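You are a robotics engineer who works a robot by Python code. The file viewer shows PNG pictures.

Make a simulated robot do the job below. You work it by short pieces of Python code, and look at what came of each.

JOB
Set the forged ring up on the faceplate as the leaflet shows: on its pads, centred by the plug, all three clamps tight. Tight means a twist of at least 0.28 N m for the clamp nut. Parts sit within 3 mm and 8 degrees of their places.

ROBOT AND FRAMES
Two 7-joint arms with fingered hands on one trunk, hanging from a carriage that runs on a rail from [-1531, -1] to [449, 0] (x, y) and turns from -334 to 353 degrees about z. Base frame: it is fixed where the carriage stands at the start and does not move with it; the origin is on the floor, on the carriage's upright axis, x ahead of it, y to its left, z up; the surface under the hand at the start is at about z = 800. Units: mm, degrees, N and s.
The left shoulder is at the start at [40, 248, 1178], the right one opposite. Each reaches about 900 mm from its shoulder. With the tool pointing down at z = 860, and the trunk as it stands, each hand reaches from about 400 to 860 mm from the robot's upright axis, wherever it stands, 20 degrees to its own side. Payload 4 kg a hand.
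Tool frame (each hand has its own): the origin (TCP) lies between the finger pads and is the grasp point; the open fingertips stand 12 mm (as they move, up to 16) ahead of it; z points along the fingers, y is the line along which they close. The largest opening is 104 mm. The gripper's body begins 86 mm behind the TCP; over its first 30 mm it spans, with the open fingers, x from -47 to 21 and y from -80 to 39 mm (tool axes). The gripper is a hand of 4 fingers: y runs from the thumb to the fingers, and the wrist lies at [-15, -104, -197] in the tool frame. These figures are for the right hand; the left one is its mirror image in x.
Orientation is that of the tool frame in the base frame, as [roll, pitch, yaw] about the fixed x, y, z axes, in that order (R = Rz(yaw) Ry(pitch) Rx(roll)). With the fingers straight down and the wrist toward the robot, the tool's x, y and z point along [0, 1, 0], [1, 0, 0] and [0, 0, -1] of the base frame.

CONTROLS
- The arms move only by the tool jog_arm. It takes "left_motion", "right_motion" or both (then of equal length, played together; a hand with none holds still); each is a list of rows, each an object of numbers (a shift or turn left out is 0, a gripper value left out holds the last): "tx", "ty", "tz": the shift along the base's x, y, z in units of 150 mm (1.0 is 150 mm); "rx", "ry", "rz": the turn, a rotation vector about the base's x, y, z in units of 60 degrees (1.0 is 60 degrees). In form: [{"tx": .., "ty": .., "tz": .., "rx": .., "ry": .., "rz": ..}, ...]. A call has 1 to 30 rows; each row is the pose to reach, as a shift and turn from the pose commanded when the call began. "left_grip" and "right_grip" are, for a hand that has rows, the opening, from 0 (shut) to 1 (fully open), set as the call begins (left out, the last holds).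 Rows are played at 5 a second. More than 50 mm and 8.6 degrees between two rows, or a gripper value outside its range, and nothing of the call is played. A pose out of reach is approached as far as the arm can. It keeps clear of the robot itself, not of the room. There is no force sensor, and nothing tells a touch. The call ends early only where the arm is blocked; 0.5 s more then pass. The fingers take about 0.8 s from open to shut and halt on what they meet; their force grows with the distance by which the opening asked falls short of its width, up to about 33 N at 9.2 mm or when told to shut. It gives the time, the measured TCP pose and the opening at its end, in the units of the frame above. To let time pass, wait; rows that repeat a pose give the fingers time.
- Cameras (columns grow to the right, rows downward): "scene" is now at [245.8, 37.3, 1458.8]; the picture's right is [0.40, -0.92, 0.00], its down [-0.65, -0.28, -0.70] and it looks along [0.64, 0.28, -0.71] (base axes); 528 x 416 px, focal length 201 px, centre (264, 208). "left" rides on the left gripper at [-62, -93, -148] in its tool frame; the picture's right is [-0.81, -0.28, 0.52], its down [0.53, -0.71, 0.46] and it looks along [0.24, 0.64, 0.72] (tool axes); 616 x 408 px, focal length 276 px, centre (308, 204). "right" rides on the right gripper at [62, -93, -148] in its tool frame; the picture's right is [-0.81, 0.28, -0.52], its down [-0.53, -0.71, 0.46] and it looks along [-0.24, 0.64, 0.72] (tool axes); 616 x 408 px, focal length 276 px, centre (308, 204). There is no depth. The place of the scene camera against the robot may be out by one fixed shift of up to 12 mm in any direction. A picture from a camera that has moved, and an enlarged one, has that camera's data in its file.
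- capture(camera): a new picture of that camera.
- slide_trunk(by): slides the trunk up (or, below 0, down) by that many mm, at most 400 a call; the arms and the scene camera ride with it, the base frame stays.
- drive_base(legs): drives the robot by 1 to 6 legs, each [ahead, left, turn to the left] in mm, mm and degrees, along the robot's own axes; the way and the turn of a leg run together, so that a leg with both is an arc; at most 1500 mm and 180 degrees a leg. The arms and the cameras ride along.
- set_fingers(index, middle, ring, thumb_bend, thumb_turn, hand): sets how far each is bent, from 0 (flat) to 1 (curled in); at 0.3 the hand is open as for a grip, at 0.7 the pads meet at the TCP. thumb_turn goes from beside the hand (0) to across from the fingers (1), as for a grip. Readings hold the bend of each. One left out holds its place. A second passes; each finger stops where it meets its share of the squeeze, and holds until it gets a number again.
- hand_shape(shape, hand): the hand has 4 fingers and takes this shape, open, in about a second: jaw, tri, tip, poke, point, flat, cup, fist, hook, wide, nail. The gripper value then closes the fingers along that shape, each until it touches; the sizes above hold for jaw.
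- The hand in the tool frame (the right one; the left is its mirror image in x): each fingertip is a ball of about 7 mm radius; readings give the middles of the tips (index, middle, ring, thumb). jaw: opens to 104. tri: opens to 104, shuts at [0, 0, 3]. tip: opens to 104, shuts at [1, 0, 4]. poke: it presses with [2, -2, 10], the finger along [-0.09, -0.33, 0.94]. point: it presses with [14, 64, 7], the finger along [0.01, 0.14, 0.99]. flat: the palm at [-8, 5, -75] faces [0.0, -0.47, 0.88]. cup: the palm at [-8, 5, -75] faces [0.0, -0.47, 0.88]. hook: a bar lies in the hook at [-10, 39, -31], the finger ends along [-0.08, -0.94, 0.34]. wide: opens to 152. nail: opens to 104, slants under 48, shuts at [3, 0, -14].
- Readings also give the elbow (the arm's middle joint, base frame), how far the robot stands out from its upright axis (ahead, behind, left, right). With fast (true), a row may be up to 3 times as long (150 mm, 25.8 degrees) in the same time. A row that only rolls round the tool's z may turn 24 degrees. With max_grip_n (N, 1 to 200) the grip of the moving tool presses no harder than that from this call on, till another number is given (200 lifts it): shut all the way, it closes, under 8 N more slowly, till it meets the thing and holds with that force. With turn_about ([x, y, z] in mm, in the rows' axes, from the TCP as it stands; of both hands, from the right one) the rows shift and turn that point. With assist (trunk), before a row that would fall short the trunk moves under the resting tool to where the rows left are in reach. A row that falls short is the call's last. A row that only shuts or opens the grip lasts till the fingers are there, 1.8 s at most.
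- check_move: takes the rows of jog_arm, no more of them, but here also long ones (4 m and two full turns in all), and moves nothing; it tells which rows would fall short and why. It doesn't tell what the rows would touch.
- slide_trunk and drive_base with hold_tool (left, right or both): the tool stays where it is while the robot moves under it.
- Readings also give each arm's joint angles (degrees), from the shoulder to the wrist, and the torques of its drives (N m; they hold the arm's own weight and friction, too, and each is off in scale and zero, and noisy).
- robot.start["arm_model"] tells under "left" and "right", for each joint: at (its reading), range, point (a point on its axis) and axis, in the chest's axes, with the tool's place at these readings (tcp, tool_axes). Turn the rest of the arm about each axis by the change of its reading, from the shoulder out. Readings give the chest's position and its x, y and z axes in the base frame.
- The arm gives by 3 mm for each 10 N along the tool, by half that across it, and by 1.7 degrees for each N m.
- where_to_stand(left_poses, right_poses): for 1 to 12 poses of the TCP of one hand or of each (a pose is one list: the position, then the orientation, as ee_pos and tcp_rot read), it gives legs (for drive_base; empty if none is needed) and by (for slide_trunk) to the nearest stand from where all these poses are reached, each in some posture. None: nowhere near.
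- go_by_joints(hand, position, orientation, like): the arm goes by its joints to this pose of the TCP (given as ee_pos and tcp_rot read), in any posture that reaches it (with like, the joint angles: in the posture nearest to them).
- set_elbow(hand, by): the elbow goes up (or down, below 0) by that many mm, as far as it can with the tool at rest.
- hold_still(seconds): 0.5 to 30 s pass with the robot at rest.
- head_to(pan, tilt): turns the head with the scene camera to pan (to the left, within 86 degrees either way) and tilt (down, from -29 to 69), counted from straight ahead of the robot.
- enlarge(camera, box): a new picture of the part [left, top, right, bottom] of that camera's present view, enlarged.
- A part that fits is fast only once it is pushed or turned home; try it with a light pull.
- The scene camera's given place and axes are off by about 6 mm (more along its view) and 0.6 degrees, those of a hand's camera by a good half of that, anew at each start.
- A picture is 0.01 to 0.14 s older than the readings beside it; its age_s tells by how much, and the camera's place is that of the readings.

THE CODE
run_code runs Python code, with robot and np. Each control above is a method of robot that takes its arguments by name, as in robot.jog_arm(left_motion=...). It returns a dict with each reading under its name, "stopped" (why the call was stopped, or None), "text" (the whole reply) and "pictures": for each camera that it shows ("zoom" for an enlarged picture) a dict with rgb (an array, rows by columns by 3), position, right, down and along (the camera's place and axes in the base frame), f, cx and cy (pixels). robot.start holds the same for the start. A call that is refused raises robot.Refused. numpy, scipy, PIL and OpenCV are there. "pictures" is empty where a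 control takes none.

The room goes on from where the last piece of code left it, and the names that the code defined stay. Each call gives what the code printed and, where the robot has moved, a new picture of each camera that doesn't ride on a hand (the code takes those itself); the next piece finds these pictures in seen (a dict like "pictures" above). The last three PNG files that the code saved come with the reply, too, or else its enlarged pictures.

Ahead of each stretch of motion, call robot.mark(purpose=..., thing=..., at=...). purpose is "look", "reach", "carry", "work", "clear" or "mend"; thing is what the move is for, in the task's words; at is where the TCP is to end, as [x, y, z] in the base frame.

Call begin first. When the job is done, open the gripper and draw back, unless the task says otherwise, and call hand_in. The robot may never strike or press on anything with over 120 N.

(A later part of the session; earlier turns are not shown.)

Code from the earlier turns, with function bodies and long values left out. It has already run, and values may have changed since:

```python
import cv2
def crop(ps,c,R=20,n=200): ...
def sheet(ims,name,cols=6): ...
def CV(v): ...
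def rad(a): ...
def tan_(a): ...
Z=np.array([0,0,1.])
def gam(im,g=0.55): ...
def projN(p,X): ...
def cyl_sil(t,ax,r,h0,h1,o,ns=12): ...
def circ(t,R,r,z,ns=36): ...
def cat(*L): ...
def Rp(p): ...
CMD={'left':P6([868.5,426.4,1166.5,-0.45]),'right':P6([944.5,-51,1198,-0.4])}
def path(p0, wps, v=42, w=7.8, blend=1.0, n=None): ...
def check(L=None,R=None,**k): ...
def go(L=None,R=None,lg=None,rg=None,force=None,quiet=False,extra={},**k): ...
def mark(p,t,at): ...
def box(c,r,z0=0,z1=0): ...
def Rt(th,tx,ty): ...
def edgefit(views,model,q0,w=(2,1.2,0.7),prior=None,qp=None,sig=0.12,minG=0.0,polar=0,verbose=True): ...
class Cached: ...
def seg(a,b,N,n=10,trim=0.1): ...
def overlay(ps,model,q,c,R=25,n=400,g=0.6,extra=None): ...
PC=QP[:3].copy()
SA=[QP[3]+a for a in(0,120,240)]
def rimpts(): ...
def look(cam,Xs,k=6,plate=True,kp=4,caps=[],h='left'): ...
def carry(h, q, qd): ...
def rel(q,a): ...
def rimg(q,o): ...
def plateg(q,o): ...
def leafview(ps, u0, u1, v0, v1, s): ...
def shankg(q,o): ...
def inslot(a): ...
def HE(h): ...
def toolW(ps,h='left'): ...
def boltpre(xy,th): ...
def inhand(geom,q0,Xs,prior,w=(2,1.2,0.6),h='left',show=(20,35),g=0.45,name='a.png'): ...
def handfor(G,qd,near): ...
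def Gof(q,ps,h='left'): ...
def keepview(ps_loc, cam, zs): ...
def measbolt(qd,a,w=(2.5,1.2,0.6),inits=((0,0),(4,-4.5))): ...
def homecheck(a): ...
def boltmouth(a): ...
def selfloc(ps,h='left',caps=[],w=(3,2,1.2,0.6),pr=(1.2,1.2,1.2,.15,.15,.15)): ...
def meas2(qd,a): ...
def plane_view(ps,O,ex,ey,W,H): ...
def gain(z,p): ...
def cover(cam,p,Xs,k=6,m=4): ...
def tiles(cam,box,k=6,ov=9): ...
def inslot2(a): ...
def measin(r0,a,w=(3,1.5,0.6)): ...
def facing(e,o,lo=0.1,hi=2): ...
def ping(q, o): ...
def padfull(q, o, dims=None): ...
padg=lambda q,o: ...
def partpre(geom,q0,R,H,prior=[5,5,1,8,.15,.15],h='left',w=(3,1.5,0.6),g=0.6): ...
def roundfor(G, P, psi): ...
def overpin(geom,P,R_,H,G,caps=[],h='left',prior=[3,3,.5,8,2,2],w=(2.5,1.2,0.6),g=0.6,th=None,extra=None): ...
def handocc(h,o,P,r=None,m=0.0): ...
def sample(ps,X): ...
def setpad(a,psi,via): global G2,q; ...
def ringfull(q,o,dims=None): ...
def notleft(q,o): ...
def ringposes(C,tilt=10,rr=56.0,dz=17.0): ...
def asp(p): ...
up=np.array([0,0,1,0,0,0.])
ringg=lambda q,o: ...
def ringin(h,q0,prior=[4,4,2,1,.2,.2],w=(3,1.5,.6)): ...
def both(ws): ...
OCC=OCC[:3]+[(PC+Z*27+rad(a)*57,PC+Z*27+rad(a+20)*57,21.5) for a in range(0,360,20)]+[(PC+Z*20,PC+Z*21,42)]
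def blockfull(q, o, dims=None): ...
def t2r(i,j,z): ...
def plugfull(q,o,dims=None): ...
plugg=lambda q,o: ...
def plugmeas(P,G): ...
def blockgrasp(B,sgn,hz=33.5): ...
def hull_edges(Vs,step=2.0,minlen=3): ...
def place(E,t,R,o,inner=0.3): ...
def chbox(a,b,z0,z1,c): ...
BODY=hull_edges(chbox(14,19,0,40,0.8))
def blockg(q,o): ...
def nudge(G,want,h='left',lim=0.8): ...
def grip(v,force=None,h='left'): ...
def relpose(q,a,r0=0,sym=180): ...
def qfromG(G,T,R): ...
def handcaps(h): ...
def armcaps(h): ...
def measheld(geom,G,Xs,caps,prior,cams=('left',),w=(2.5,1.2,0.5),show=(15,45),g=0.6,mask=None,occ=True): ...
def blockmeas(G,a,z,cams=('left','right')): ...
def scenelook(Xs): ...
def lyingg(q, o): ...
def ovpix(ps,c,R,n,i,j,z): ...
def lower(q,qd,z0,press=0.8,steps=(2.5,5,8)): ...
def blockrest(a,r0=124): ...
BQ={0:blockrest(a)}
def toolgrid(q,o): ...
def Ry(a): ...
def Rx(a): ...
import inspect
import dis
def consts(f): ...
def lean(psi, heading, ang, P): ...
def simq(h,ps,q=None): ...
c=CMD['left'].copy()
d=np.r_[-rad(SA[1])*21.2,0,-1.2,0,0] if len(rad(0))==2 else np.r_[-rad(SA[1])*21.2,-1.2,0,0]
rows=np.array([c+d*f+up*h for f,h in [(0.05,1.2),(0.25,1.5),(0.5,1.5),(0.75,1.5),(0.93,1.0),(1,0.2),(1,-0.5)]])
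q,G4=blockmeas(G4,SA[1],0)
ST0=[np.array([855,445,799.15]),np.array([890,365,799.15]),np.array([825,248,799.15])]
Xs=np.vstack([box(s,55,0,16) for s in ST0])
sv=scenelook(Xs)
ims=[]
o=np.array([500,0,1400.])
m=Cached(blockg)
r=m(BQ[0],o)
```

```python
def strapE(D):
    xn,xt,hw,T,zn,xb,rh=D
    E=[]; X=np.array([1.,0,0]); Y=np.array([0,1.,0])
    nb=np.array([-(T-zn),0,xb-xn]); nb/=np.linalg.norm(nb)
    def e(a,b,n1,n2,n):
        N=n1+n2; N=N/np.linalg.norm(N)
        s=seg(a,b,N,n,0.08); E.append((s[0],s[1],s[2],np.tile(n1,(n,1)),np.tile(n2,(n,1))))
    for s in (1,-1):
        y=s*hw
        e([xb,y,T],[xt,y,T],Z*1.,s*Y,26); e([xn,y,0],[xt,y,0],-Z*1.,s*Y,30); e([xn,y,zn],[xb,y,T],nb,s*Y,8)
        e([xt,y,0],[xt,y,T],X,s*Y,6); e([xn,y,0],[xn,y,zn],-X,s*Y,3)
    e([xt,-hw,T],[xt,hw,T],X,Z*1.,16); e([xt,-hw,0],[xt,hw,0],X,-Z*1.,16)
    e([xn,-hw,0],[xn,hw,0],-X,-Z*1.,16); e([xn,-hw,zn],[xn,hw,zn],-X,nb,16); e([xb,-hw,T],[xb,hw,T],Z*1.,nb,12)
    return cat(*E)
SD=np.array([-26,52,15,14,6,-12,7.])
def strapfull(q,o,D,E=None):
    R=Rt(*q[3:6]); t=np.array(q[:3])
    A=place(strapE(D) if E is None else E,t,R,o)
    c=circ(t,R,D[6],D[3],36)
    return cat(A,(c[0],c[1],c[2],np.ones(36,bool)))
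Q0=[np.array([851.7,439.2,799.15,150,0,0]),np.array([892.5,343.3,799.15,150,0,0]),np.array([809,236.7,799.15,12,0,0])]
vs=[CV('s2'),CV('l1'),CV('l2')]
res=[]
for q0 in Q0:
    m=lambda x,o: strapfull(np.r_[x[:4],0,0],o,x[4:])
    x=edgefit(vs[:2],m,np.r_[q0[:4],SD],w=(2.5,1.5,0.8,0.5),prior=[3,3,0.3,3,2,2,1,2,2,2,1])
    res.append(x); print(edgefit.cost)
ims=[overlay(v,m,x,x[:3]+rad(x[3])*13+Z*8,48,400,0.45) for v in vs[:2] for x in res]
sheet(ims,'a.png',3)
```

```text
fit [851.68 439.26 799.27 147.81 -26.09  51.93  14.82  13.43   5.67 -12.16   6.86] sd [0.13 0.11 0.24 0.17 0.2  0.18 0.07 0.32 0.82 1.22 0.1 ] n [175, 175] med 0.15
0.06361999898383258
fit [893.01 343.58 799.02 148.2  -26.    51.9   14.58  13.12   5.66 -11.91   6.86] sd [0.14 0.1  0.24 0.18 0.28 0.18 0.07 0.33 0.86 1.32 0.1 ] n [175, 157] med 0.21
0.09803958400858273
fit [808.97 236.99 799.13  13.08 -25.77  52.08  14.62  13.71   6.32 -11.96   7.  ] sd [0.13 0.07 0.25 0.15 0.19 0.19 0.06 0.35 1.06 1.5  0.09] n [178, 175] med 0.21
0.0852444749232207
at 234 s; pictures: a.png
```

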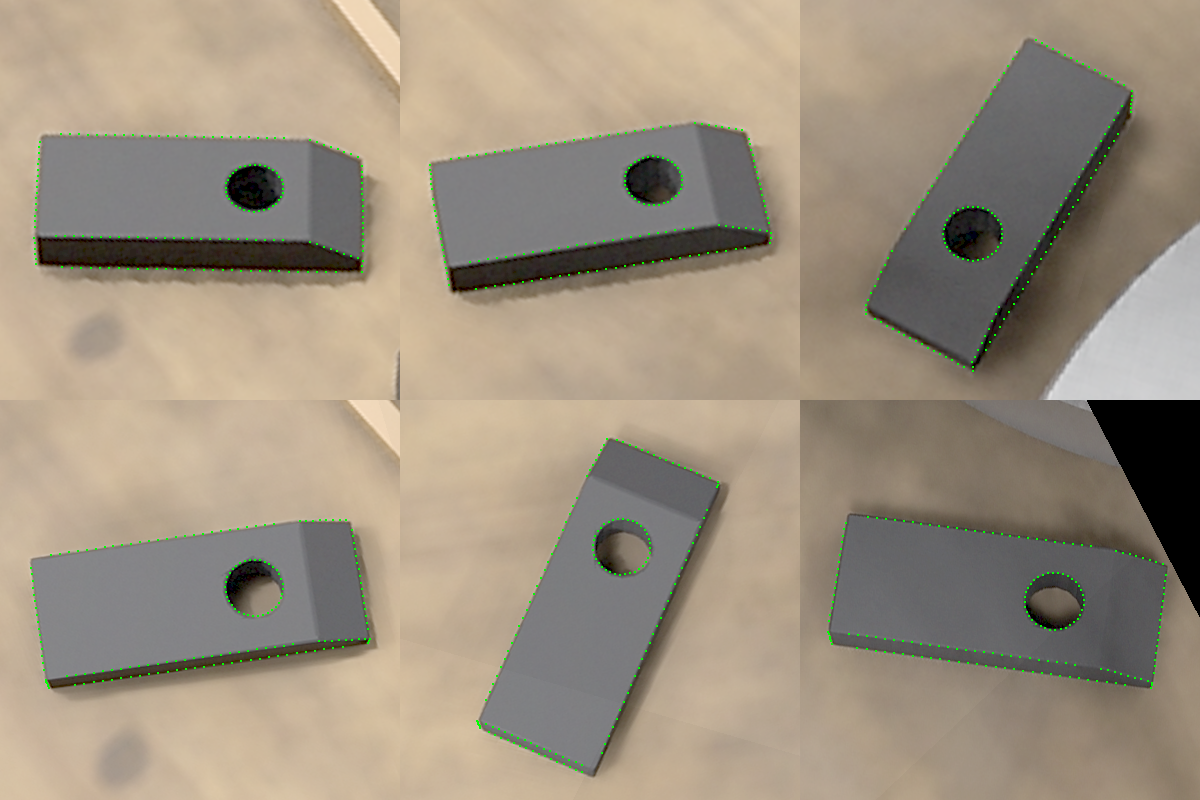

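```python
SD=np.array([-26,52,14.8,13.8,5.3,-12,6.95]); SE=strapE(SD)
def strapg(q,o): return strapfull(q,o,SD,SE)
SQ=[np.r_[x[:2],799.15,x[3],0,0] for x in res]
def studfull(q,o,H=71.6,z0=42,rr=5.9):
    R=Rt(0,q[3],q[4]); t=np.array(q[:3])
    s=cyl_sil(t,R[:,2],rr,z0,H-5,o,20)
    c=circ(t,R,5.05,H,28)
    return cat((s[0],s[1],s[2],np.ones(len(s[0]),bool)),(c[0],c[1],c[2],np.ones(28,bool)))
Xs=np.vstack([box(PC+rad(a)*88,12,0,75) for a in SA])
vl=look('left',box(PC+rad(SA[1])*88,14,0,75),5,kp=3,caps=handcaps('left'))
vr=look('right',Xs,6,h='right',kp=4,caps=handcaps('left')+armcaps('left'))
sv=scenelook(Xs)
ims=[]
for k,a in enumerate(SA):
    P=PC+rad(a)*88
    for v in [vl,vr,sv]:
        try: ims.append(overlay(v,studfull,np.r_[P,0,0],P+Z*55,25,400,0.6))
        except Exception as e: ims.append(np.zeros((400,400,3),np.uint8))
sheet(ims,'a.png',3)
```

```text
plate left [819.36  35.47 836.13   0.2   -0.    -0.  ] cost 0.0 sd [1.2  1.2  1.2  0.15 0.15 0.15] n 0
plate right [818.62  37.01 835.51   0.21   0.13  -0.09] cost 0.26 sd [0.05 0.14 0.12 0.04 0.04 0.04] n 333
plate scene [819.69  36.29 833.85   0.27  -0.02   0.08] cost 0.16 sd [0.25 0.15 0.57 0.1  0.14 0.14] n 130
at 234 s; pictures: a.png
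```

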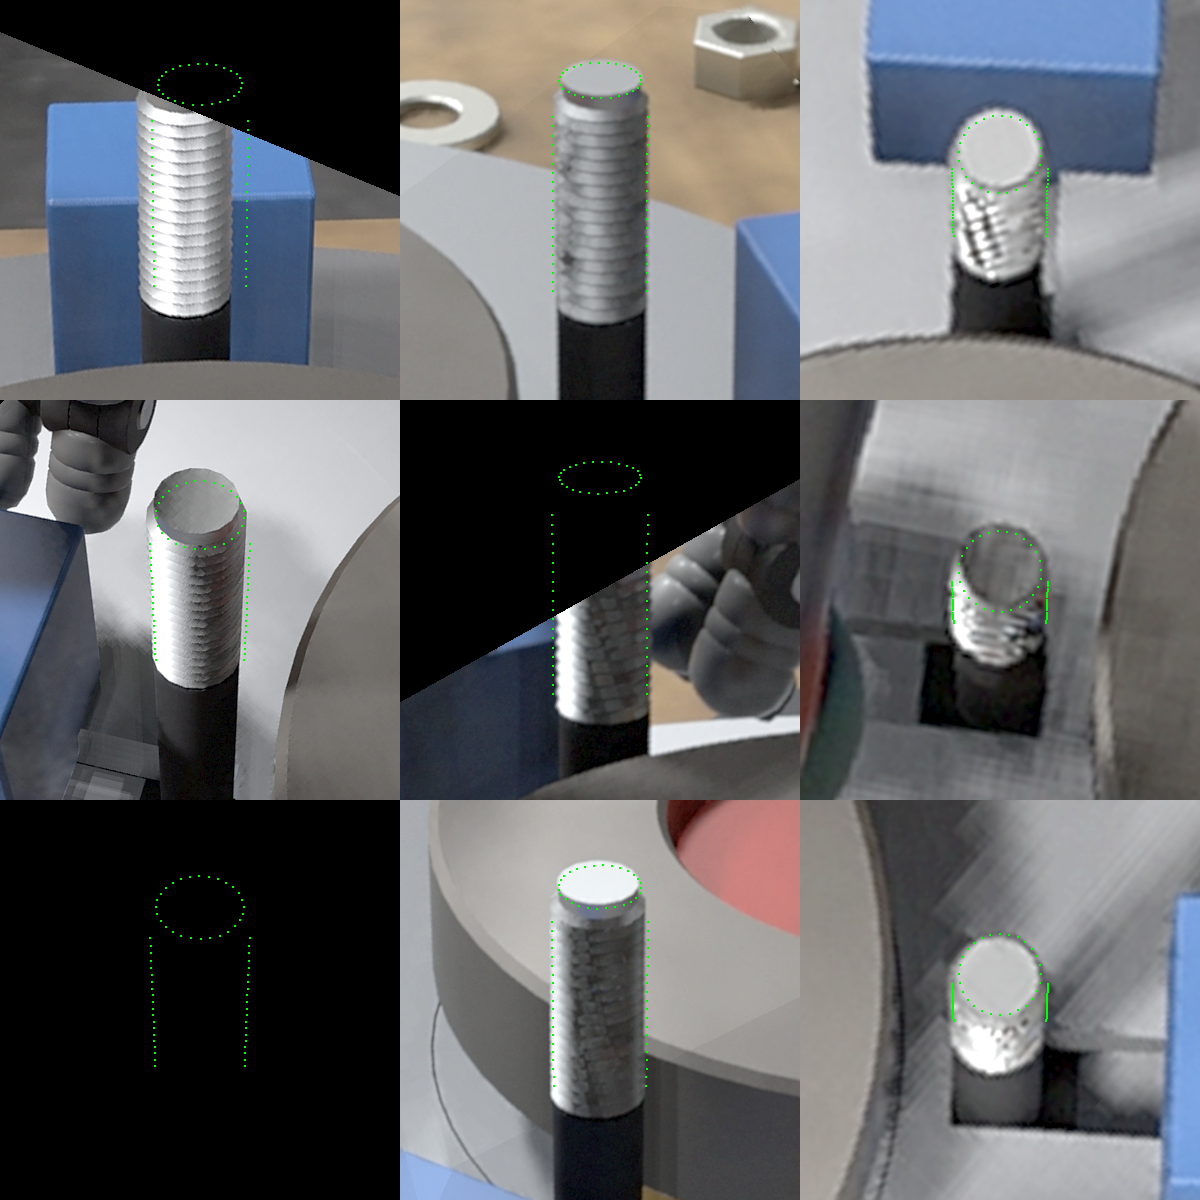

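```python
BT=[]
for k,a in enumerate(SA):
    P=PC+rad(a)*88
    x=edgefit([vr,sv],lambda q,o:studfull(q,o,72.0),np.r_[P,0,0],w=(1.5,0.8,0.5),prior=[0.5,0.5,0.4,0.3,0.3])
    top=x[:3]+Rt(0,x[3],x[4])[:,2]*72
    BT.append(top); print(k,top,(top-PC)@rad(a),(top-PC)@tan_(a),top[2]-PC[2])
def strapgrasp(q,sgn,xg=18,hz=12.3):
    # sgn -1: hole on tool -x side
    return np.r_[q[:3]+rad(q[3])*xg+Z*hz,q[3]+sgn*90,0,0]
gB=strapgrasp(SQ[1],-1)
c=CMD['left'].copy()
W=[c+up*40,np.r_[790,200,915,36,0,0],gB+up*60,gB+up*38]
check(L=W)
ps=path(CMD['left'],W)
print(np.c_[ps,simq('left',ps)].round(0))
```

```text
fit [907.86  36.7  835.36   0.02   0.06] sd [0.23 0.26 0.12 0.24 0.21] n [68, 63] med 0.42
0 [907.94  36.68 907.36] 88.0771577588723 -0.1906593524717905 72.1364002814297
fit [775.87 112.99 835.34  -0.14   0.19] sd [0.23 0.27 0.38 0.24 0.24] n [22, 68] med 0.32
1 [776.11 113.17 907.34] 88.20858626749238 -0.7117433211016306 72.11127088404555
fit [775.73 -39.35 835.15  -0.15   0.  ] sd [0.2  0.26 0.12 0.24 0.19] n [68, 68] med 0.25
2 [775.73 -39.17 907.15] 87.65109764755917 -0.6487822059642967 71.91952225181137
{'left': 10} every row is in reach
left fingertips at the last pose, as now bent (base frame): [[902.0, 377.0, 845.0], [888.0, 387.0, 845.0], [853.0, 360.0, 905.0], [860.0, 324.0, 846.0]]
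[[ 759.  144.  876.   30.    0.    0.   28.   43.  -86.  125.   -3.  -99.  112.    0.  604.  448. 1134.]
 [ 764.  152.  896.   31.    0.    0.   29.   45.  -84.  128.   -1. -101.  111.    0.  605.  456. 1143.]
 [ 777.  176.  911.   33.    0.    0.   30.   49.  -81.  130.    2. -101.  112.    0.  603.  472. 1158.]
 [ 795.  209.  910.   38.    0.    0.   30.   53.  -78.  129.    5.  -98.  113.    0.  598.  488. 1173.]
 [ 814.  242.  903.   42.    0.    0.   30.   55.  -76.  126.    8.  -95.  114.    0.  593.  498. 1185.]
 [ 833.  274.  894.   47.    0.    0.   30.   57.  -74.  122.   11.  -92.  116.    0.  590.  506. 1193.]
 [ 851.  307.  885.   51.    0.    0.   31.   59.  -72.  117.   14.  -89.  117.    0.  588.  510. 1199.]
 [ 868.  336.  873.   56.    0.    0.   31.   59.  -71.  112.   16.  -87.  117.    0.  589.  511. 1201.]
 [ 877.  351.  858.   58.    0.    0.   30.   58.  -70.  108.   16.  -85.  118.    0.  590.  508. 1198.]
 [ 878.  353.  849.   58.    0.    0.   30.   57.  -71.  106.   16.  -84.  118.    0.  591.  506. 1194.]]
at 234 s; pictures: scene
```

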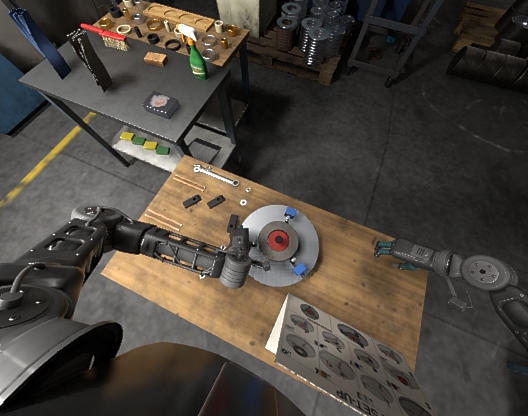

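```python
mark('reach','first strap',gB[:3])
go(L=W,lg=0.46)
def strapbox(q,z0=0,z1=14,m=4):
    R=Rt(*q[3:6]); return np.array([q[:3]+R@np.array([x,y,z]) for x in(-26-m,52+m) for y in(-15-m,15+m) for z in (z0,z1)])
q,G=inhand(strapg,SQ[1],strapbox(SQ[1]),[3,3,1,3,0.2,0.2],w=(3,1.5,0.6),show=(7,60),g=0.45)
print(edgefit.cost,q-SQ[1])
```

```text
left t 236.3 pose [878.7  353.9  848.6   58.1    0.03  -0.14] err [ 0.98  0.83 -0.85 -0.1   0.03 -0.14] open 47.3 
   q [30.0, 58.1, -70.9, 106.5, 15.5, -83.3, 118.8] elb [592.8, 508.2, 1196.5] tq [10.01, 7.79, 5.95, 3.73, -0.49, -0.36, 0.03]
fit [893.13 343.02 799.41 148.33  -0.02  -0.01] sd [0.07 0.19 0.36 0.16 0.18 0.18] n [133] med 0.52
in tool [-17.28  -2.37  49.68] axis lean [-0.25  0.26]
1.1026238325512487 [ 0.11 -0.56  0.26  0.13 -0.02 -0.01]
at 236 s; pictures: scene, a.png
```

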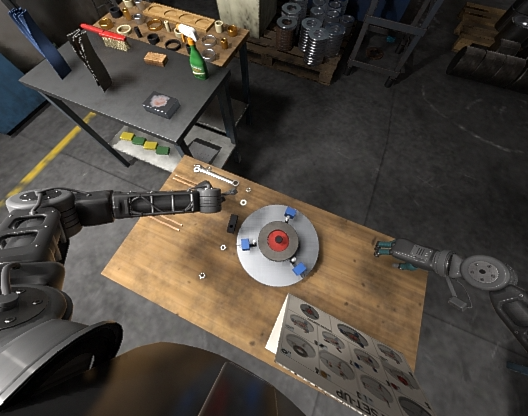

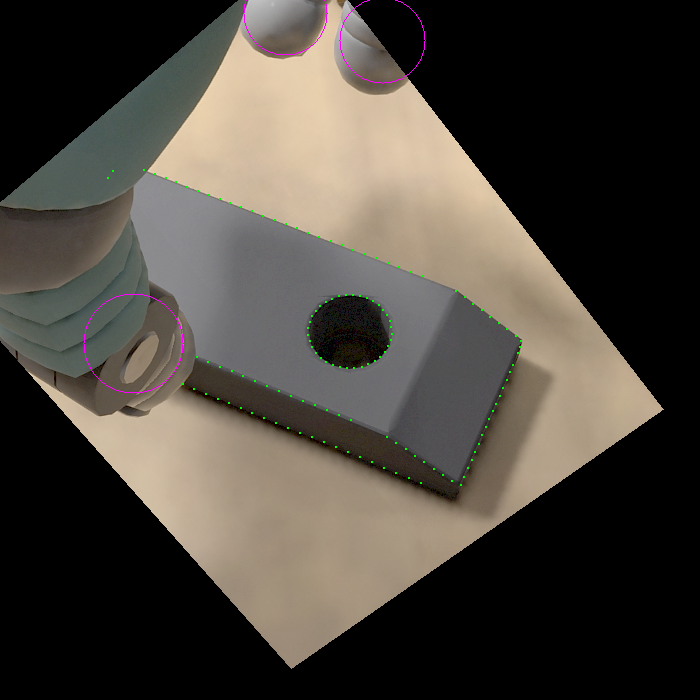

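```python
def descend(G,want,h='left',slow=8,near=10):
    c=CMD[h].copy(); d=Rp(c)@(G[0]-np.array(want)); t=c.copy(); t[:3]+=d
    return t
t=descend(G,[-17.5,-2.3,12.0])
go(L=[t+up*10,(t,6)])
grip(0,25)
go(L=[(t+up*15,7)])
q1=q+up*15
q,G=inhand(strapg,q1,strapbox(q1,-15,14),[3,3,4,3,3,3],w=(3,1.5,0.6),show=(7,60),g=0.45)
print(edgefit.cost)
```

```text
left t 237.8 pose [877.8  352.4  812.    58.1    0.12  -0.19] err [ 0.31 -0.72  0.23 -0.1   0.12 -0.19] open 47.4 
   q [28.1, 54.5, -71.7, 100.4, 12.7, -80.0, 119.8] elb [595.1, 492.0, 1179.1] tq [9.25, 6.12, 5.19, 3.53, -0.36, -0.37, 0.11]
left t 238.7 pose [877.7  352.7  812.4   58.1    0.12  -0.19] err [ 0.21 -0.42  0.63 -0.1   0.12 -0.19] open 27.4 
   q [28.1, 54.6, -71.7, 100.5, 12.6, -80.1, 119.9] elb [595.1, 492.0, 1179.1] tq [9.16, 6.54, 4.92, 3.82, -0.08, -0.08, -0.01]
[[-8.9, 20.5, 4.8], [9.3, 18.9, 3.7], [24.4, -6.7, -55.3], [-0.1, -24.2, 3.5]]
left t 240.1 pose [877.8  352.4  826.9   58.1    0.03  -0.14] err [ 0.31 -0.72  0.13 -0.1   0.03 -0.14] open 19.8 
   q [29.9, 56.3, -72.7, 103.1, 14.3, -81.3, 119.9] elb [595.7, 501.8, 1190.7] tq [11.29, 6.76, 6.74, 3.85, -0.76, -0.34, -0.01]
fit [891.06 343.64 813.87 150.01   0.33   1.68] sd [0.13 0.3  0.45 0.31 0.37 0.45] n [118] med 0.84
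in tool [-16.61  -2.5   13.09] axis lean [-1.68  0.86]
1.3328502283645054
at 240 s; pictures: scene, a.png
```

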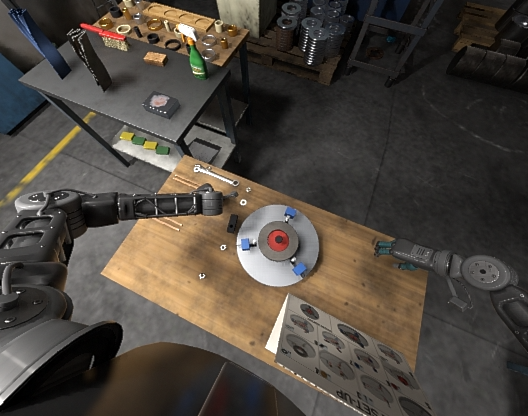

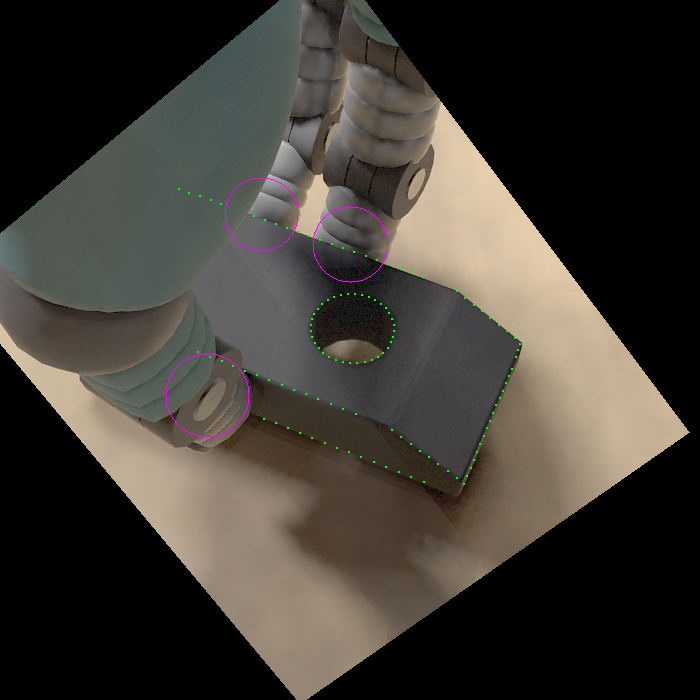

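```python
def strapmeas(G,k,z,cams=('left','right','scene')):
    qq=np.r_[BT[k][:2],z,SA[k],0,0]; P=qq[:3]
    caps=[(P-rad(SA[k])*14+Z*7,P+rad(SA[k])*40+Z*7,22)]
    q,G2=measheld(strapg,G,strapbox(qq),caps,(3,3,2,3,3,3),cams=cams,w=(2.5,1.2,0.5,0.35),show=(7,55),g=0.5)
    relpose(q,SA[k],sym=360); print('hole - bolt',(q[:3]-BT[k]).round(2))
    return q,G2
k=1
qd=np.r_[BT[k][:2],BT[k][2]+6,SA[k],0,0]
h=handfor(G,qd,30)
c=CMD['left'].copy()
W=[c+up*25,np.r_[815,235,925,40,0,0],h+up*6,h]
mark('carry','first strap',(h-up*38)[:3])
check(L=W)
go(L=W)
q,G=strapmeas(G,k,qd[2],cams=('left','scene'))
```

```text
{'left': 10} every row is in reach
left fingertips at the last pose, as now bent (base frame): [[789.0, 130.0, 922.0], [781.0, 146.0, 922.0], [751.0, 150.0, 990.0], [751.0, 119.0, 923.0]]
left t 242.5 pose [770.1  128.3  925.9   28.51  -1.16  -1.43] err [ 0.05 -0.91 -0.07  0.07 -0.1   0.13] open 19.5 
   q [30.9, 43.2, -83.9, 131.1, -0.9, -103.8, 109.8] elb [619.4, 447.4, 1143.3] tq [8.69, 2.55, 5.11, 6.53, -0.91, -0.18, 0.1]
plate left [819.56  37.23 836.13   0.24   0.03   0.05] cost 0.47 sd [0.06 0.12 0.32 0.05 0.12 0.1 ] n 51
plate scene [819.59  36.32 833.95   0.28  -0.02   0.08] cost 0.14 sd [0.27 0.15 0.6  0.1  0.14 0.14] n 124
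fit [777.09 113.78 912.44 118.7   -1.49  -0.67] sd [0.19 0.14 0.34 0.26 0.38 0.38] n [108, 32] med 0.37
cost 0.45
in tool [-16.69  -2.05  14.02] axis lean [-0.25  1.08] tool-CMD [ 0.48  0.51 -0.04  0.01 -0.13 -0.18]
r 88.25 side -1.87 z 77.21 dth -1.5 lean_r 1.6 lean_t -0.2
hole - bolt [0.98 0.62 5.1 ]
at 243 s; pictures: scene, a.png
```

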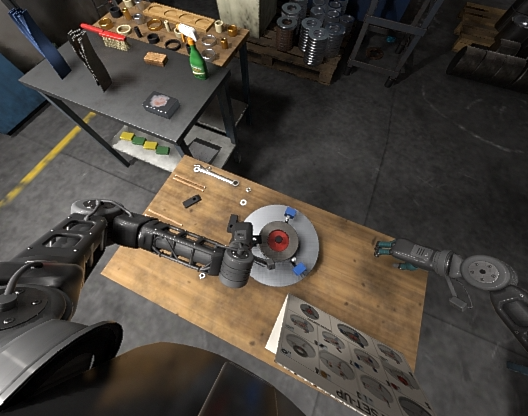

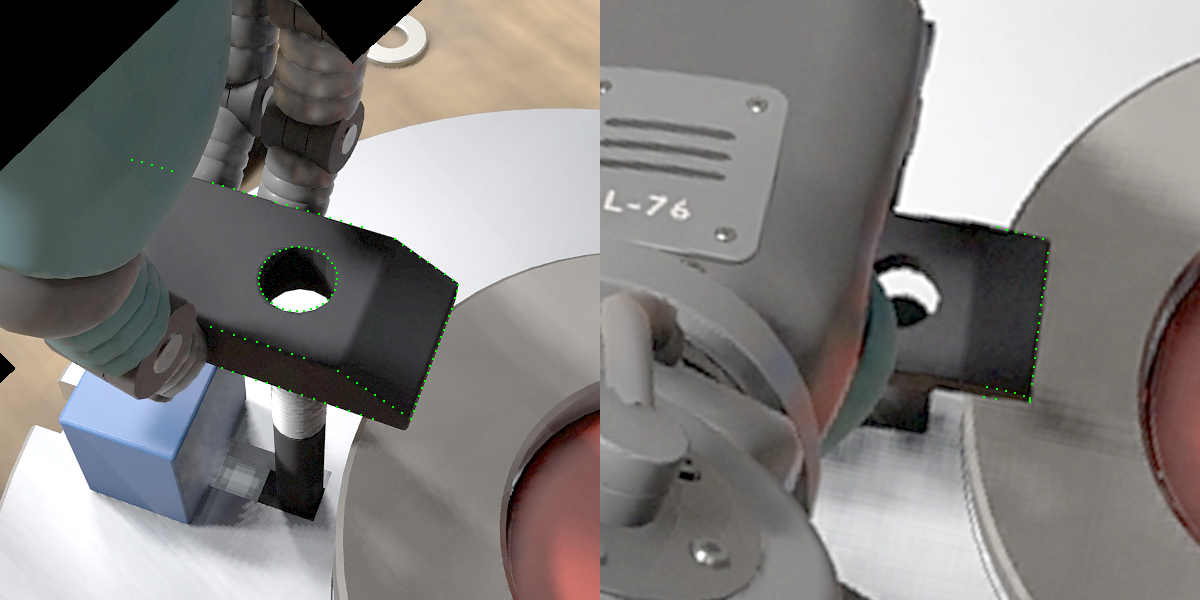

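```python
def strapon(q,k,dz_in=8):
    qd=np.r_[BT[k][:2],q[2],SA[k],0,0]
    t=carry('left',q,qd)
    d=q[2]-BT[k][2]
    rows=[t-up*min(1.5,max(d-3,0)),t-up*(d-1.5),t-up*(d+1),t-up*(d+4),t-up*(d+dz_in)]
    go(L=np.array(rows))
strapon(q,k)
q,G=strapmeas(G,k,BT[k][2]-8,cams=('left','scene'))
```

```text
left t 244.0 pose [770.1  127.4  914.8   29.9    0.31  -0.74] err [ 1.26 -0.65  1.45 -0.01 -0.14  0.13] open 19.5 
   q [31.0, 41.1, -84.8, 128.4, -0.7, -105.1, 110.9] elb [624.7, 437.2, 1137.4] tq [8.62, 2.13, 4.99, 6.07, -0.9, -0.18, 0.1]
plate left [818.91  36.4  835.31   0.27   0.02   0.14] cost 0.46 sd [0.13 0.19 0.31 0.1  0.14 0.08] n 30
plate scene [819.63  36.23 833.95   0.29  -0.03   0.07] cost 0.15 sd [0.27 0.15 0.59 0.1  0.14 0.14] n 125
fit [776.97 113.36 899.23 120.05  -0.21   0.1 ] sd [0.19 0.16 0.35 0.26 0.39 0.39] n [105, 24] med 0.34
cost 0.42
in tool [-16.71  -2.11  13.92] axis lean [-0.21  1.26] tool-CMD [ 1.35  0.78 -0.27  0.06 -0.2  -0.22]
r 87.94 side -1.55 z 64.00 dth -0.1 lean_r 0.1 lean_t -0.2
hole - bolt [ 0.86  0.19 -8.11]
at 244 s; pictures: scene, a.png
```

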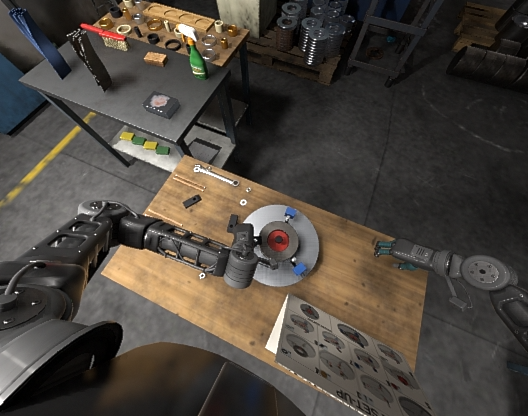

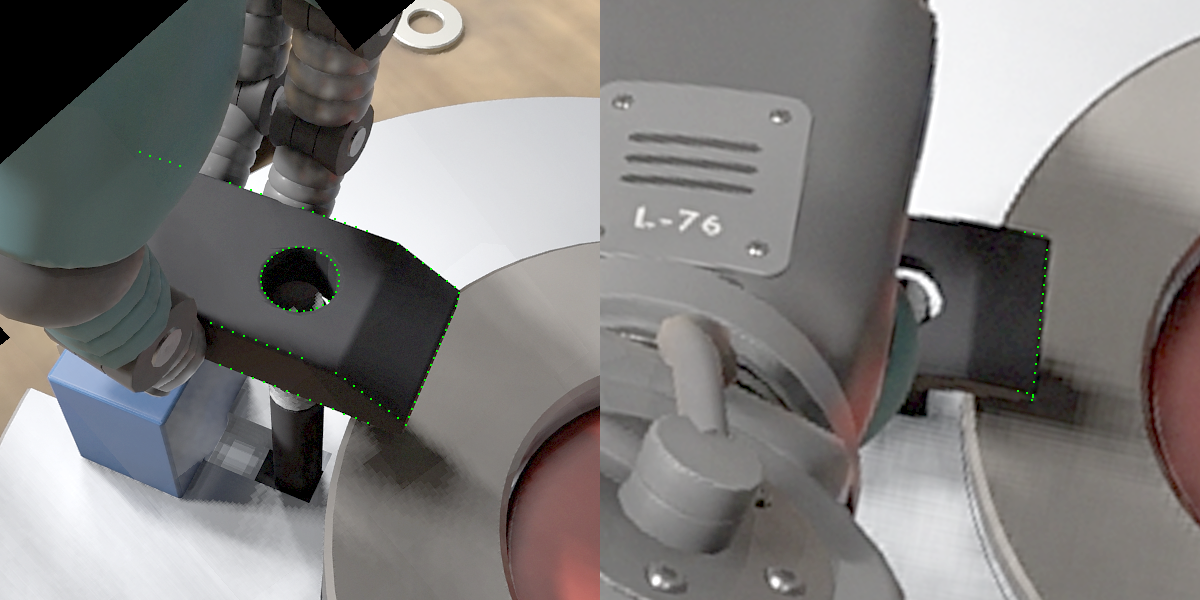

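```python
def strapdown(q,k,press=0.6):
    tgt=0.5*(BT[k][:2]+(PC+rad(SA[k])*88)[:2])
    qd=np.r_[tgt,q[2],SA[k],0,0]
    t=carry('left',q,qd); c=CMD['left'].copy()
    t[:2]=c[:2]+0.8*(t[:2]-c[:2]); t[3:]=c[3:]+0.7*(t[3:]-c[3:])
    d=q[2]-PC[2]-40
    rows=[c+(t-c)*f-up*z for f,z in [(0.4,4),(0.8,10),(1,d-8),(1,d-3.5),(1,d-1),(1,d+press)]]
    go(L=np.array(rows))
strapdown(q,k)
q,G=strapmeas(G,k,PC[2]+40,cams=('left','right','scene'))
```

```text
left t 245.6 pose [767.6  127.6  890.    29.9    0.31  -0.74] err [-0.3  -0.02  1.21 -0.11 -0.28  0.2 ] open 19.5 
   q [29.4, 40.6, -85.8, 124.9, -2.7, -102.0, 111.9] elb [619.4, 437.1, 1131.1] tq [8.62, 1.18, 4.6, 6.45, -0.87, -0.36, 0.09]
plate left [819.91  37.53 835.39   0.31   0.11   0.03] cost 0.42 sd [0.06 0.18 0.15 0.07 0.07 0.06] n 62
plate right [818.59  37.09 835.4    0.19   0.12  -0.09] cost 0.21 sd [0.05 0.14 0.12 0.04 0.04 0.04] n 334
plate scene [819.71  36.4  833.83   0.28  -0.02   0.07] cost 0.15 sd [0.26 0.15 0.57 0.1  0.14 0.14] n 128
fit [775.68 111.92 876.03 120.26  -0.47   1.2 ] sd [0.13 0.15 0.19 0.41 0.57 0.38] n [61, 51, 25] med 0.38
cost 0.45
in tool [-17.12  -2.73  12.92] axis lean [-0.53  2.22] tool-CMD [ 1.37  0.46  0.1  -0.05 -0.42 -0.04]
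r 87.35 side 0.29 z 40.80 dth 0.1 lean_r -0.2 lean_t -1.3
hole - bolt [ -0.43  -1.24 -31.31]
at 246 s; pictures: scene, a.png
```

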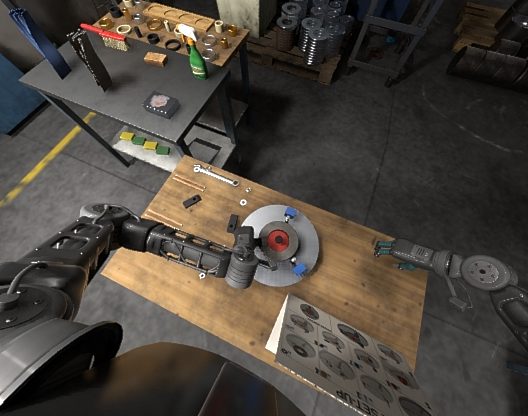

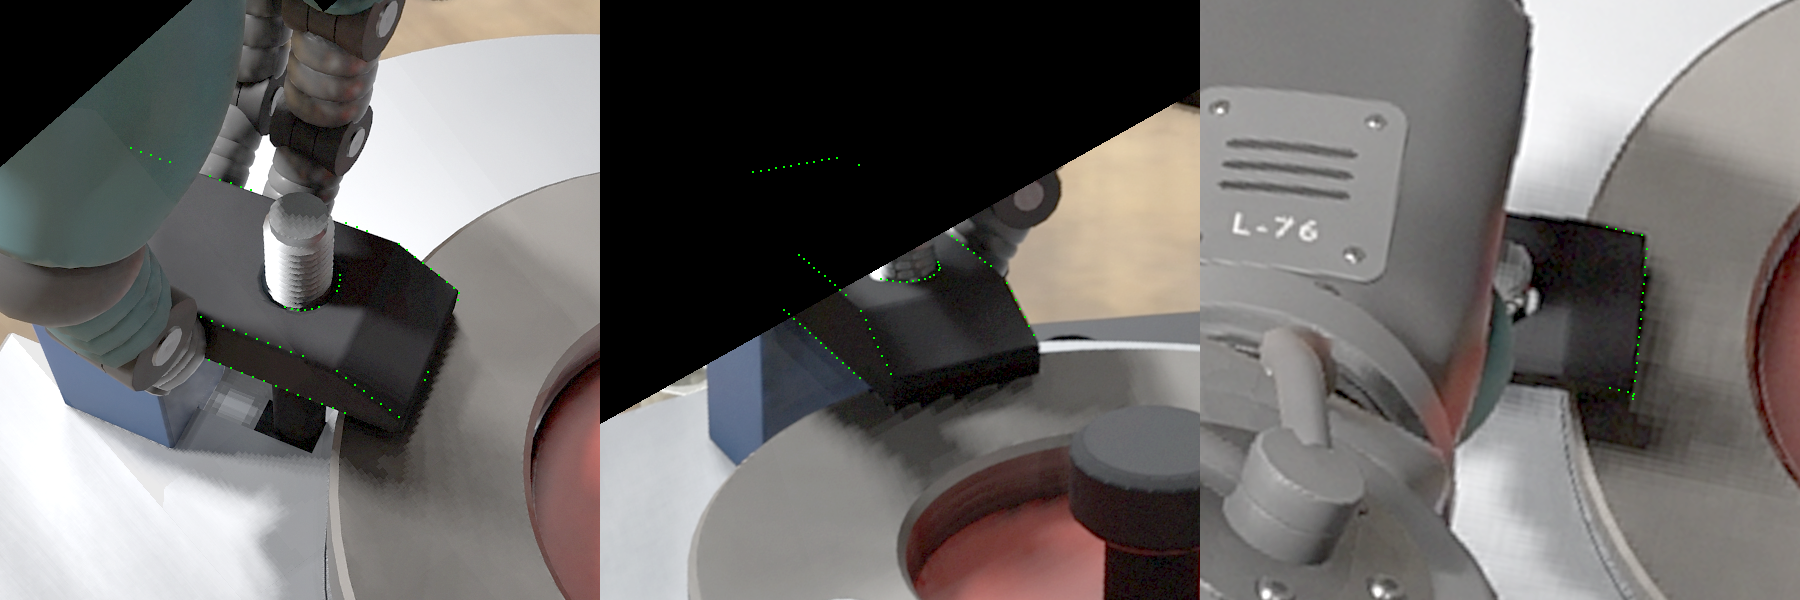

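```python
mark('clear','first strap',(CMD['left']+up*40)[:3])
grip(0.42,200)
def straprest(k,cams=('left','right','scene'),q0=None,name='a.png'):
    qq=np.r_[PC+rad(SA[k])*88+Z*40,SA[k],0,0] if q0 is None else q0; P=qq[:3]
    caps=[(P-rad(SA[k])*14+Z*7,P+rad(SA[k])*40+Z*7,22)]
    vs=[]
    for cam in cams:
        if cam=='left': vs.append(look('left',strapbox(qq),5,kp=3,caps=caps))
        elif cam=='right': vs.append(look('right',strapbox(qq),6,h='right',kp=4,caps=caps+handcaps('left')))
        else: vs.append(scenelook(strapbox(qq)))
    m=Cached(strapg)
    q=edgefit(vs,m,qq,w=(2.5,1.5,0.8,0.4),prior=(2,2,0.5,4,0.5,0.5))
    relpose(q,SA[k],sym=360); print('cost',edgefit.cost)
    sheet([overlay(v,m,q,q[:3]+Z*7+rad(SA[k])*10,55,500,0.5) for v in vs],name)
    return q,vs
STQ={}
STQ[1],vs=straprest(1)
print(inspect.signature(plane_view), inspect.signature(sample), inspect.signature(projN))
```

```text
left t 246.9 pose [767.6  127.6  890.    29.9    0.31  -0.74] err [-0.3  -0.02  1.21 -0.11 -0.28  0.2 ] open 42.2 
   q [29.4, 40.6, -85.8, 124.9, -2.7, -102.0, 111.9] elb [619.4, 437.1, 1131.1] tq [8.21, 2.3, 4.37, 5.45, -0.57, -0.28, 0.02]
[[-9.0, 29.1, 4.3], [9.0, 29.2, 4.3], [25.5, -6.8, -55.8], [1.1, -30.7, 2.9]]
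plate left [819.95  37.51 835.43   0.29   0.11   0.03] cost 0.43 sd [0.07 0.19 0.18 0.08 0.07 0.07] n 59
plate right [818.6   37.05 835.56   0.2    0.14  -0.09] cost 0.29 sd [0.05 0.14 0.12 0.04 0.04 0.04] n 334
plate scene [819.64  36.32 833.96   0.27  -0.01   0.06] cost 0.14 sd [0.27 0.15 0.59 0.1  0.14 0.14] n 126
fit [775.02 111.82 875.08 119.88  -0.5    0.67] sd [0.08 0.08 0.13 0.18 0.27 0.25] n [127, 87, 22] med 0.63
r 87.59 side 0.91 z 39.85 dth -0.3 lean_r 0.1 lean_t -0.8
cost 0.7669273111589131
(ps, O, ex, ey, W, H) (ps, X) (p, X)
at 247 s; pictures: scene, a.png
```

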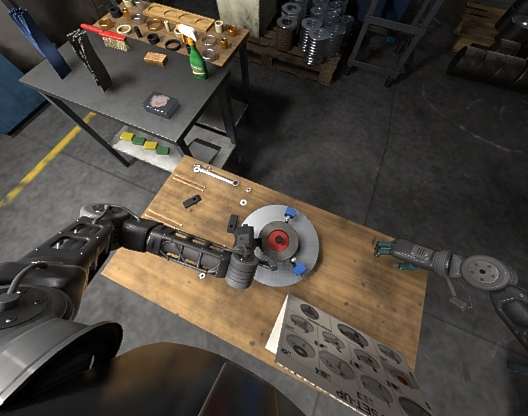

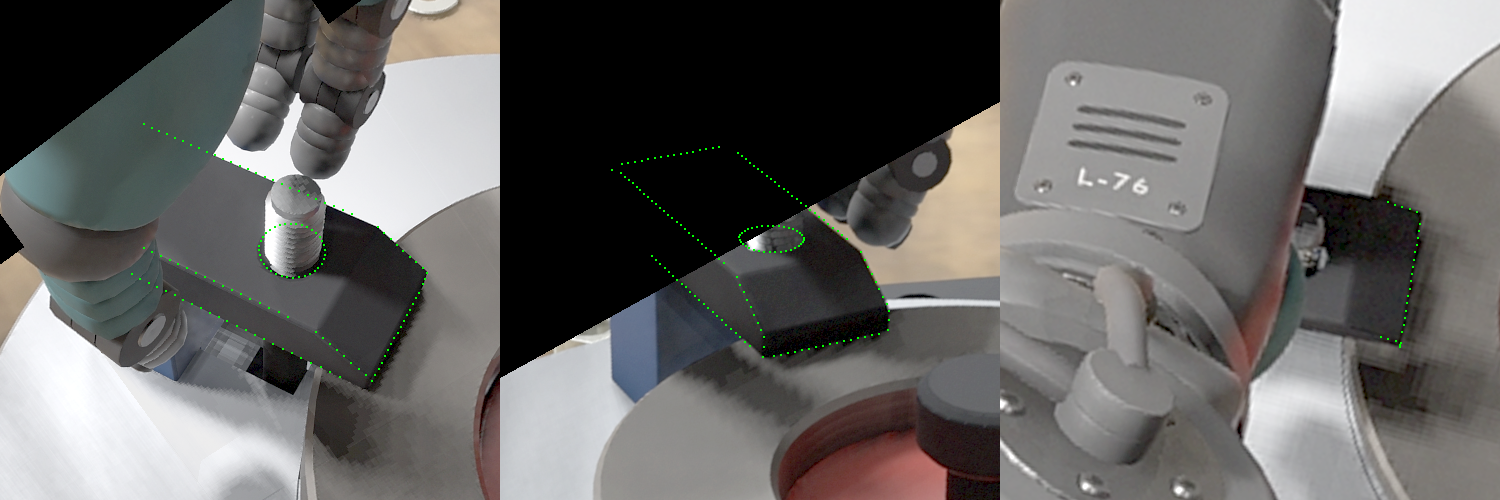

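```python
T_,R_=toolW(vs[0])
def prof(v,x0,T_,R_,y0=-70,y1=70,z0=-70,z1=20,s=7,g=0.5):
    O=T_+R_@np.array([x0,y0,z0]); W_=int((y1-y0)*s); H_=int((z1-z0)*s)
    im=gam(plane_view(v,O,R_[:,1]/s,R_[:,2]/s,W_,H_),g).copy()
    for y in range(y0,y1,10):
        cv2.line(im,(int((y-y0)*s),0),(int((y-y0)*s),H_),(0,255,0),1); cv2.putText(im,str(y),(int((y-y0)*s)+2,12),0,0.4,(255,255,0))
    for z in range(z0,z1,10):
        cv2.line(im,(0,int((z-z0)*s)),(W_,int((z-z0)*s)),(0,255,0),1); cv2.putText(im,str(z),(2,int((z-z0)*s)+12),0,0.4,(255,255,0))
    return im
Xs=np.array([T_+R_@np.array([-9,y,z]) for y in(-60,65) for z in (-70,15)])
vr2=look('right',Xs,6,h='right',kp=4,caps=handcaps('left'))
vl2=look('left',Xs,3,kp=3,caps=[])
sheet([prof(vr2,-9,T_,R_),prof(vl2,-17,T_,R_)],'a.png',1)
```

```text
plate right [818.6   37.04 835.56   0.2    0.13  -0.09] cost 0.29 sd [0.05 0.14 0.12 0.04 0.04 0.04] n 334
plate left [819.93  37.5  835.44   0.26   0.09   0.03] cost 0.37 sd [0.11 0.26 0.25 0.1  0.1  0.09] n 61
at 247 s; pictures: a.png
```

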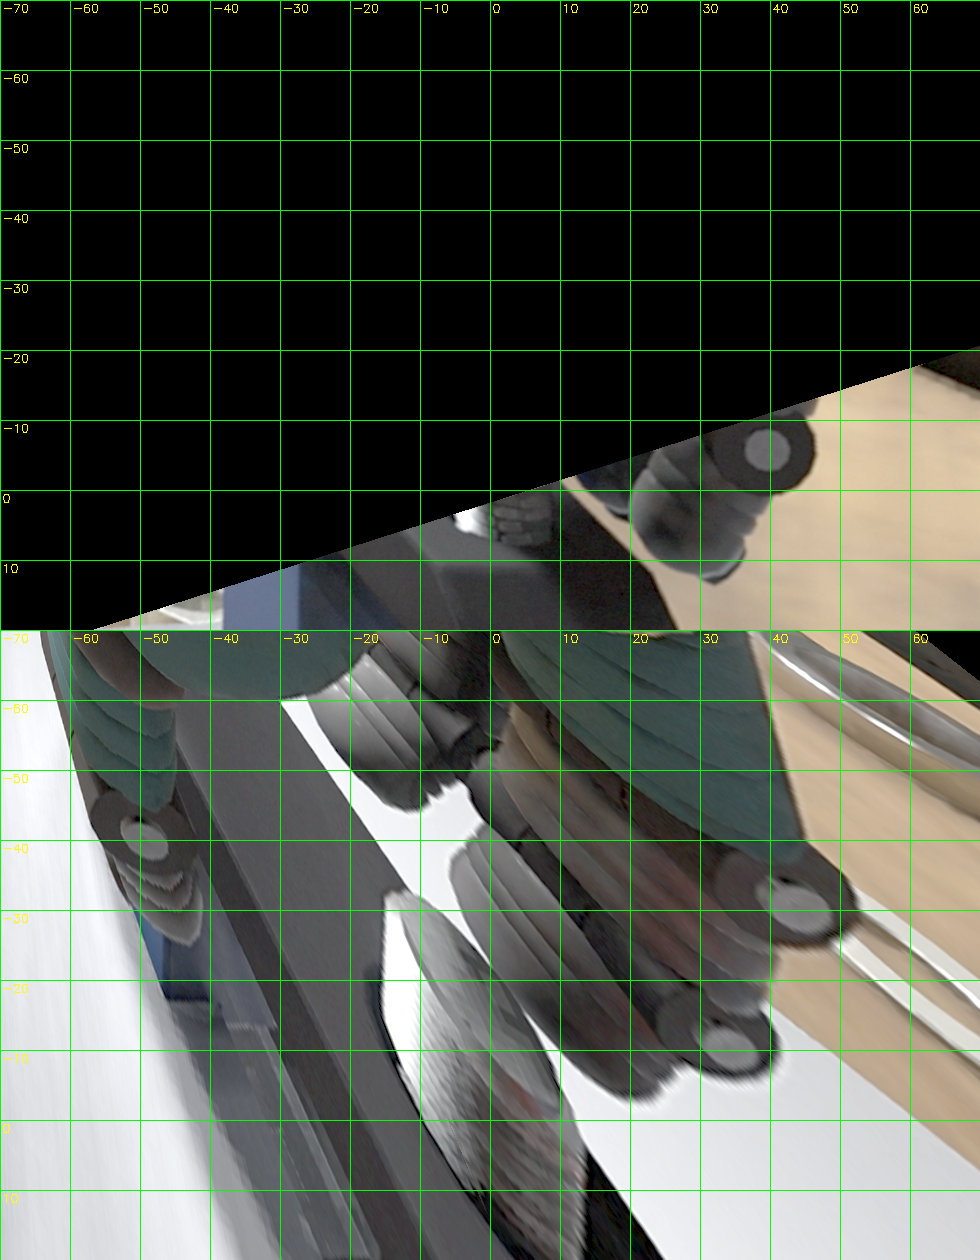

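```python
def fingercaps(op,s=1):
    yt=op/2+8
    d=yt-29
    C=[]
    for x in (-9*s,9*s):
        tip=np.array([x,yt,4.3]); dip=np.array([x,37.5+0.7*d,-8.5]); pip=np.array([x,46+0.35*d,-29]); mcp=np.array([x,30,-70])
        C+= [(tip,dip,7.7),(dip,pip,8.2),(pip,mcp,9.5)]
    tip=np.array([0,-yt-1.3,2.9]); ip=np.array([0,-42-0.6*d,-21]); mp=np.array([0,-50,-60])
    C+=[(tip,ip,8.5),(ip,mp,11)]
    return C
def clearplate(p,op):
    R=Rp(p); m=1e9
    for a,b,r in fingercaps(op):
        X=p[:3]+(a+(b-a)*np.linspace(0,1,15)[:,None])@R.T
        dr=np.linalg.norm(X[:,:2]-PC[:2],axis=1)-160; dz=X[:,2]-PC[2]
        d=np.where((dr>0)&(dz>0),np.hypot(dr,dz),np.maximum(dr,dz))-r
        m=min(m,d.min())
    return m
qC=SQ[2]
for xg in (18,30,34,37):
  for ln,yw in ((0,0),(5,0),(5,4),(7,4)):
    P=qC[:3]+rad(qC[3])*xg+Z*13.2+rad(qC[3]+90)*(0.5)
    p=lean(qC[3]-90+yw,qC[3]+90,ln,P)
    print(xg,ln,yw,round(clearplate(p,38),1))
```

```text
18 0 0 -6.6
18 5 0 -3.5
18 5 4 -3.2
18 7 4 -2.0
30 0 0 -3.3
30 5 0 -0.1
30 5 4 0.4
30 7 4 1.6
34 0 0 -2.1
34 5 0 1.2
34 5 4 1.8
34 7 4 3.0
37 0 0 -1.4
37 5 0 2.3
37 5 4 2.9
37 7 4 4.1
at 247 s; pictures: none, as the robot has not moved
```

```python
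for op in (48,56,64):
 for xg in (20,24,28):
  for ln in (0,3):
    off=op/2+8-7.7-2.2-14.8
    P=qC[:3]+rad(qC[3])*xg+Z*12.8+rad(qC[3]+90)*off
    p=lean(qC[3]-90+1,qC[3]+90,ln,P)
    print(op,xg,ln,round(off,1),round(clearplate(p,op),1))
```

```text
48 20 0 7.3 -2.2
48 20 3 7.3 -0.1
48 24 0 7.3 -1.4
48 24 3 7.3 1.0
48 28 0 7.3 -0.5
48 28 3 7.3 2.2
56 20 0 11.3 -0.4
56 20 3 11.3 2.0
56 24 0 11.3 0.5
56 24 3 11.3 3.1
56 28 0 11.3 1.5
56 28 3 11.3 4.2
64 20 0 15.3 1.6
64 20 3 15.3 4.1
64 24 0 15.3 2.6
64 24 3 15.3 5.2
64 28 0 15.3 3.7
64 28 3 15.3 6.3
at 247 s; pictures: none, as the robot has not moved
```

```python
def addstrapocc(q): 
    OCC.append((q[:3]-rad(q[3])*12+Z*7,q[:3]+rad(q[3])*38+Z*7,21))
addstrapocc(STQ[1])
P=qC[:3]+rad(qC[3])*24+Z*12.8+rad(qC[3]+90)*15.3
gC=lean(qC[3]-90+1,qC[3]+90,3,P)
c=CMD['left'].copy()
W=[c+up*35,np.r_[800,200,925,-25,0,0],np.r_[gC[:2],890,-68,gC[4:]],gC+up*36]
check(L=W)
ps=path(CMD['left'],W)
print(np.c_[ps,simq('left',ps)].round(0))
```

```text
{'left': 17} every row is in reach
left fingertips at the last pose, as now bent (base frame): [[827.0, 227.0, 845.0], [845.0, 231.0, 845.0], [851.0, 273.0, 903.0], [822.0, 287.0, 843.0]]
[[ 768.  128.  899.   30.    1.   -1.   30.   40.  -86.  126.   -2. -104.  111.    0.  618.  434. 1131.]
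 [ 769.  131.  916.   28.    1.   -1.   31.   42.  -85.  129.   -1. -103.  109.    0.  620.  443. 1140.]
 [ 773.  139.  924.   22.    1.   -1.   33.   46.  -86.  132.   -0.  -99.  104.    0.  619.  460. 1156.]
 [ 777.  149.  924.   14.    0.   -1.   35.   51.  -87.  133.    0.  -91.   99.    0.  614.  480. 1175.]
 [ 782.  159.  924.    7.    0.   -1.   36.   56.  -88.  134.    1.  -83.   94.    0.  607.  499. 1194.]
 [ 786.  168.  924.   -1.    0.   -0.   38.   60.  -89.  135.    2.  -74.   88.    0.  598.  515. 1214.]
 [ 790.  178.  925.   -8.    0.   -0.   40.   64.  -89.  134.    4.  -65.   81.    0.  590.  528. 1233.]
 [ 795.  188.  925.  -16.    0.   -0.   42.   68.  -90.  134.    7.  -56.   74.    0.  581.  538. 1251.]
 [ 799.  198.  924.  -23.   -0.   -0.   44.   71.  -91.  132.   11.  -47.   66.    0.  574.  546. 1266.]
 [ 804.  208.  920.  -31.   -0.   -0.   47.   73.  -93.  130.   17.  -39.   55.    0.  569.  551. 1277.]
 [ 809.  218.  914.  -38.   -1.   -0.   50.   75.  -96.  126.   25.  -30.   43.    0.  568.  553. 1286.]
 [ 814.  228.  908.  -46.   -1.   -0.   56.   75. -101.  122.   39.  -23.   26.    0.  571.  554. 1294.]
 [ 819.  238.  902.  -53.   -2.   -0.   63.   75. -107.  118.   59.  -18.    1.    0.  579.  554. 1301.]
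 [ 824.  248.  896.  -61.   -2.   -1.   62.   74. -106.  114.   87.  -18.  -32.    0.  582.  552. 1299.]
 [ 828.  255.  880.  -68.   -3.   -1.   57.   72. -101.  108.  105.  -22.  -57.    0.  587.  548. 1286.]
 [ 829.  257.  858.  -74.   -3.   -1.   53.   69.  -97.  103.  113.  -26.  -70.    0.  595.  540. 1271.]
 [ 829.  257.  848.  -76.   -3.   -1.   52.   68.  -97.  100.  115.  -27.  -75.    0.  598.  537. 1264.]]
at 247 s; pictures: scene
```

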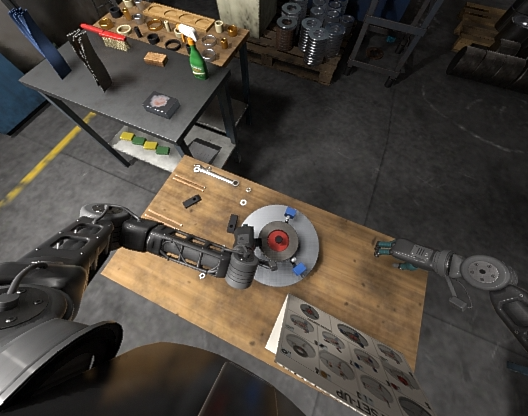

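```python
mark('reach','second strap',gC[:3])
go(L=W,lg=0.615)
q,G=inhand(strapg,qC,strapbox(qC),[3,3,1,3,0.2,0.2],w=(3,1.5,0.6),show=(7,70),g=0.45)
print(edgefit.cost,q-qC)
```

```text
left t 250.9 pose [829.4  257.9  848.7  -75.8   -3.03  -0.66] err [ 0.52  0.58  0.75  0.12 -0.11  0.02] open 65.8 
   q [58.1, 67.7, -105.0, 100.6, 120.6, -24.1, -78.2] elb [610.4, 537.2, 1273.3] tq [10.99, 5.71, 5.94, 2.48, 0.27, 0.15, 0.13]
fit [808.35 235.48 798.46  13.18  -0.22   0.18] sd [0.08 0.12 0.2  0.14 0.17 0.15] n [175] med 0.77
in tool [-24.3   13.05  50.84] axis lean [0.04 3.15]
1.2904190370791004 [-0.62 -1.51 -0.69  0.09 -0.22  0.18]
at 251 s; pictures: scene, a.png
```

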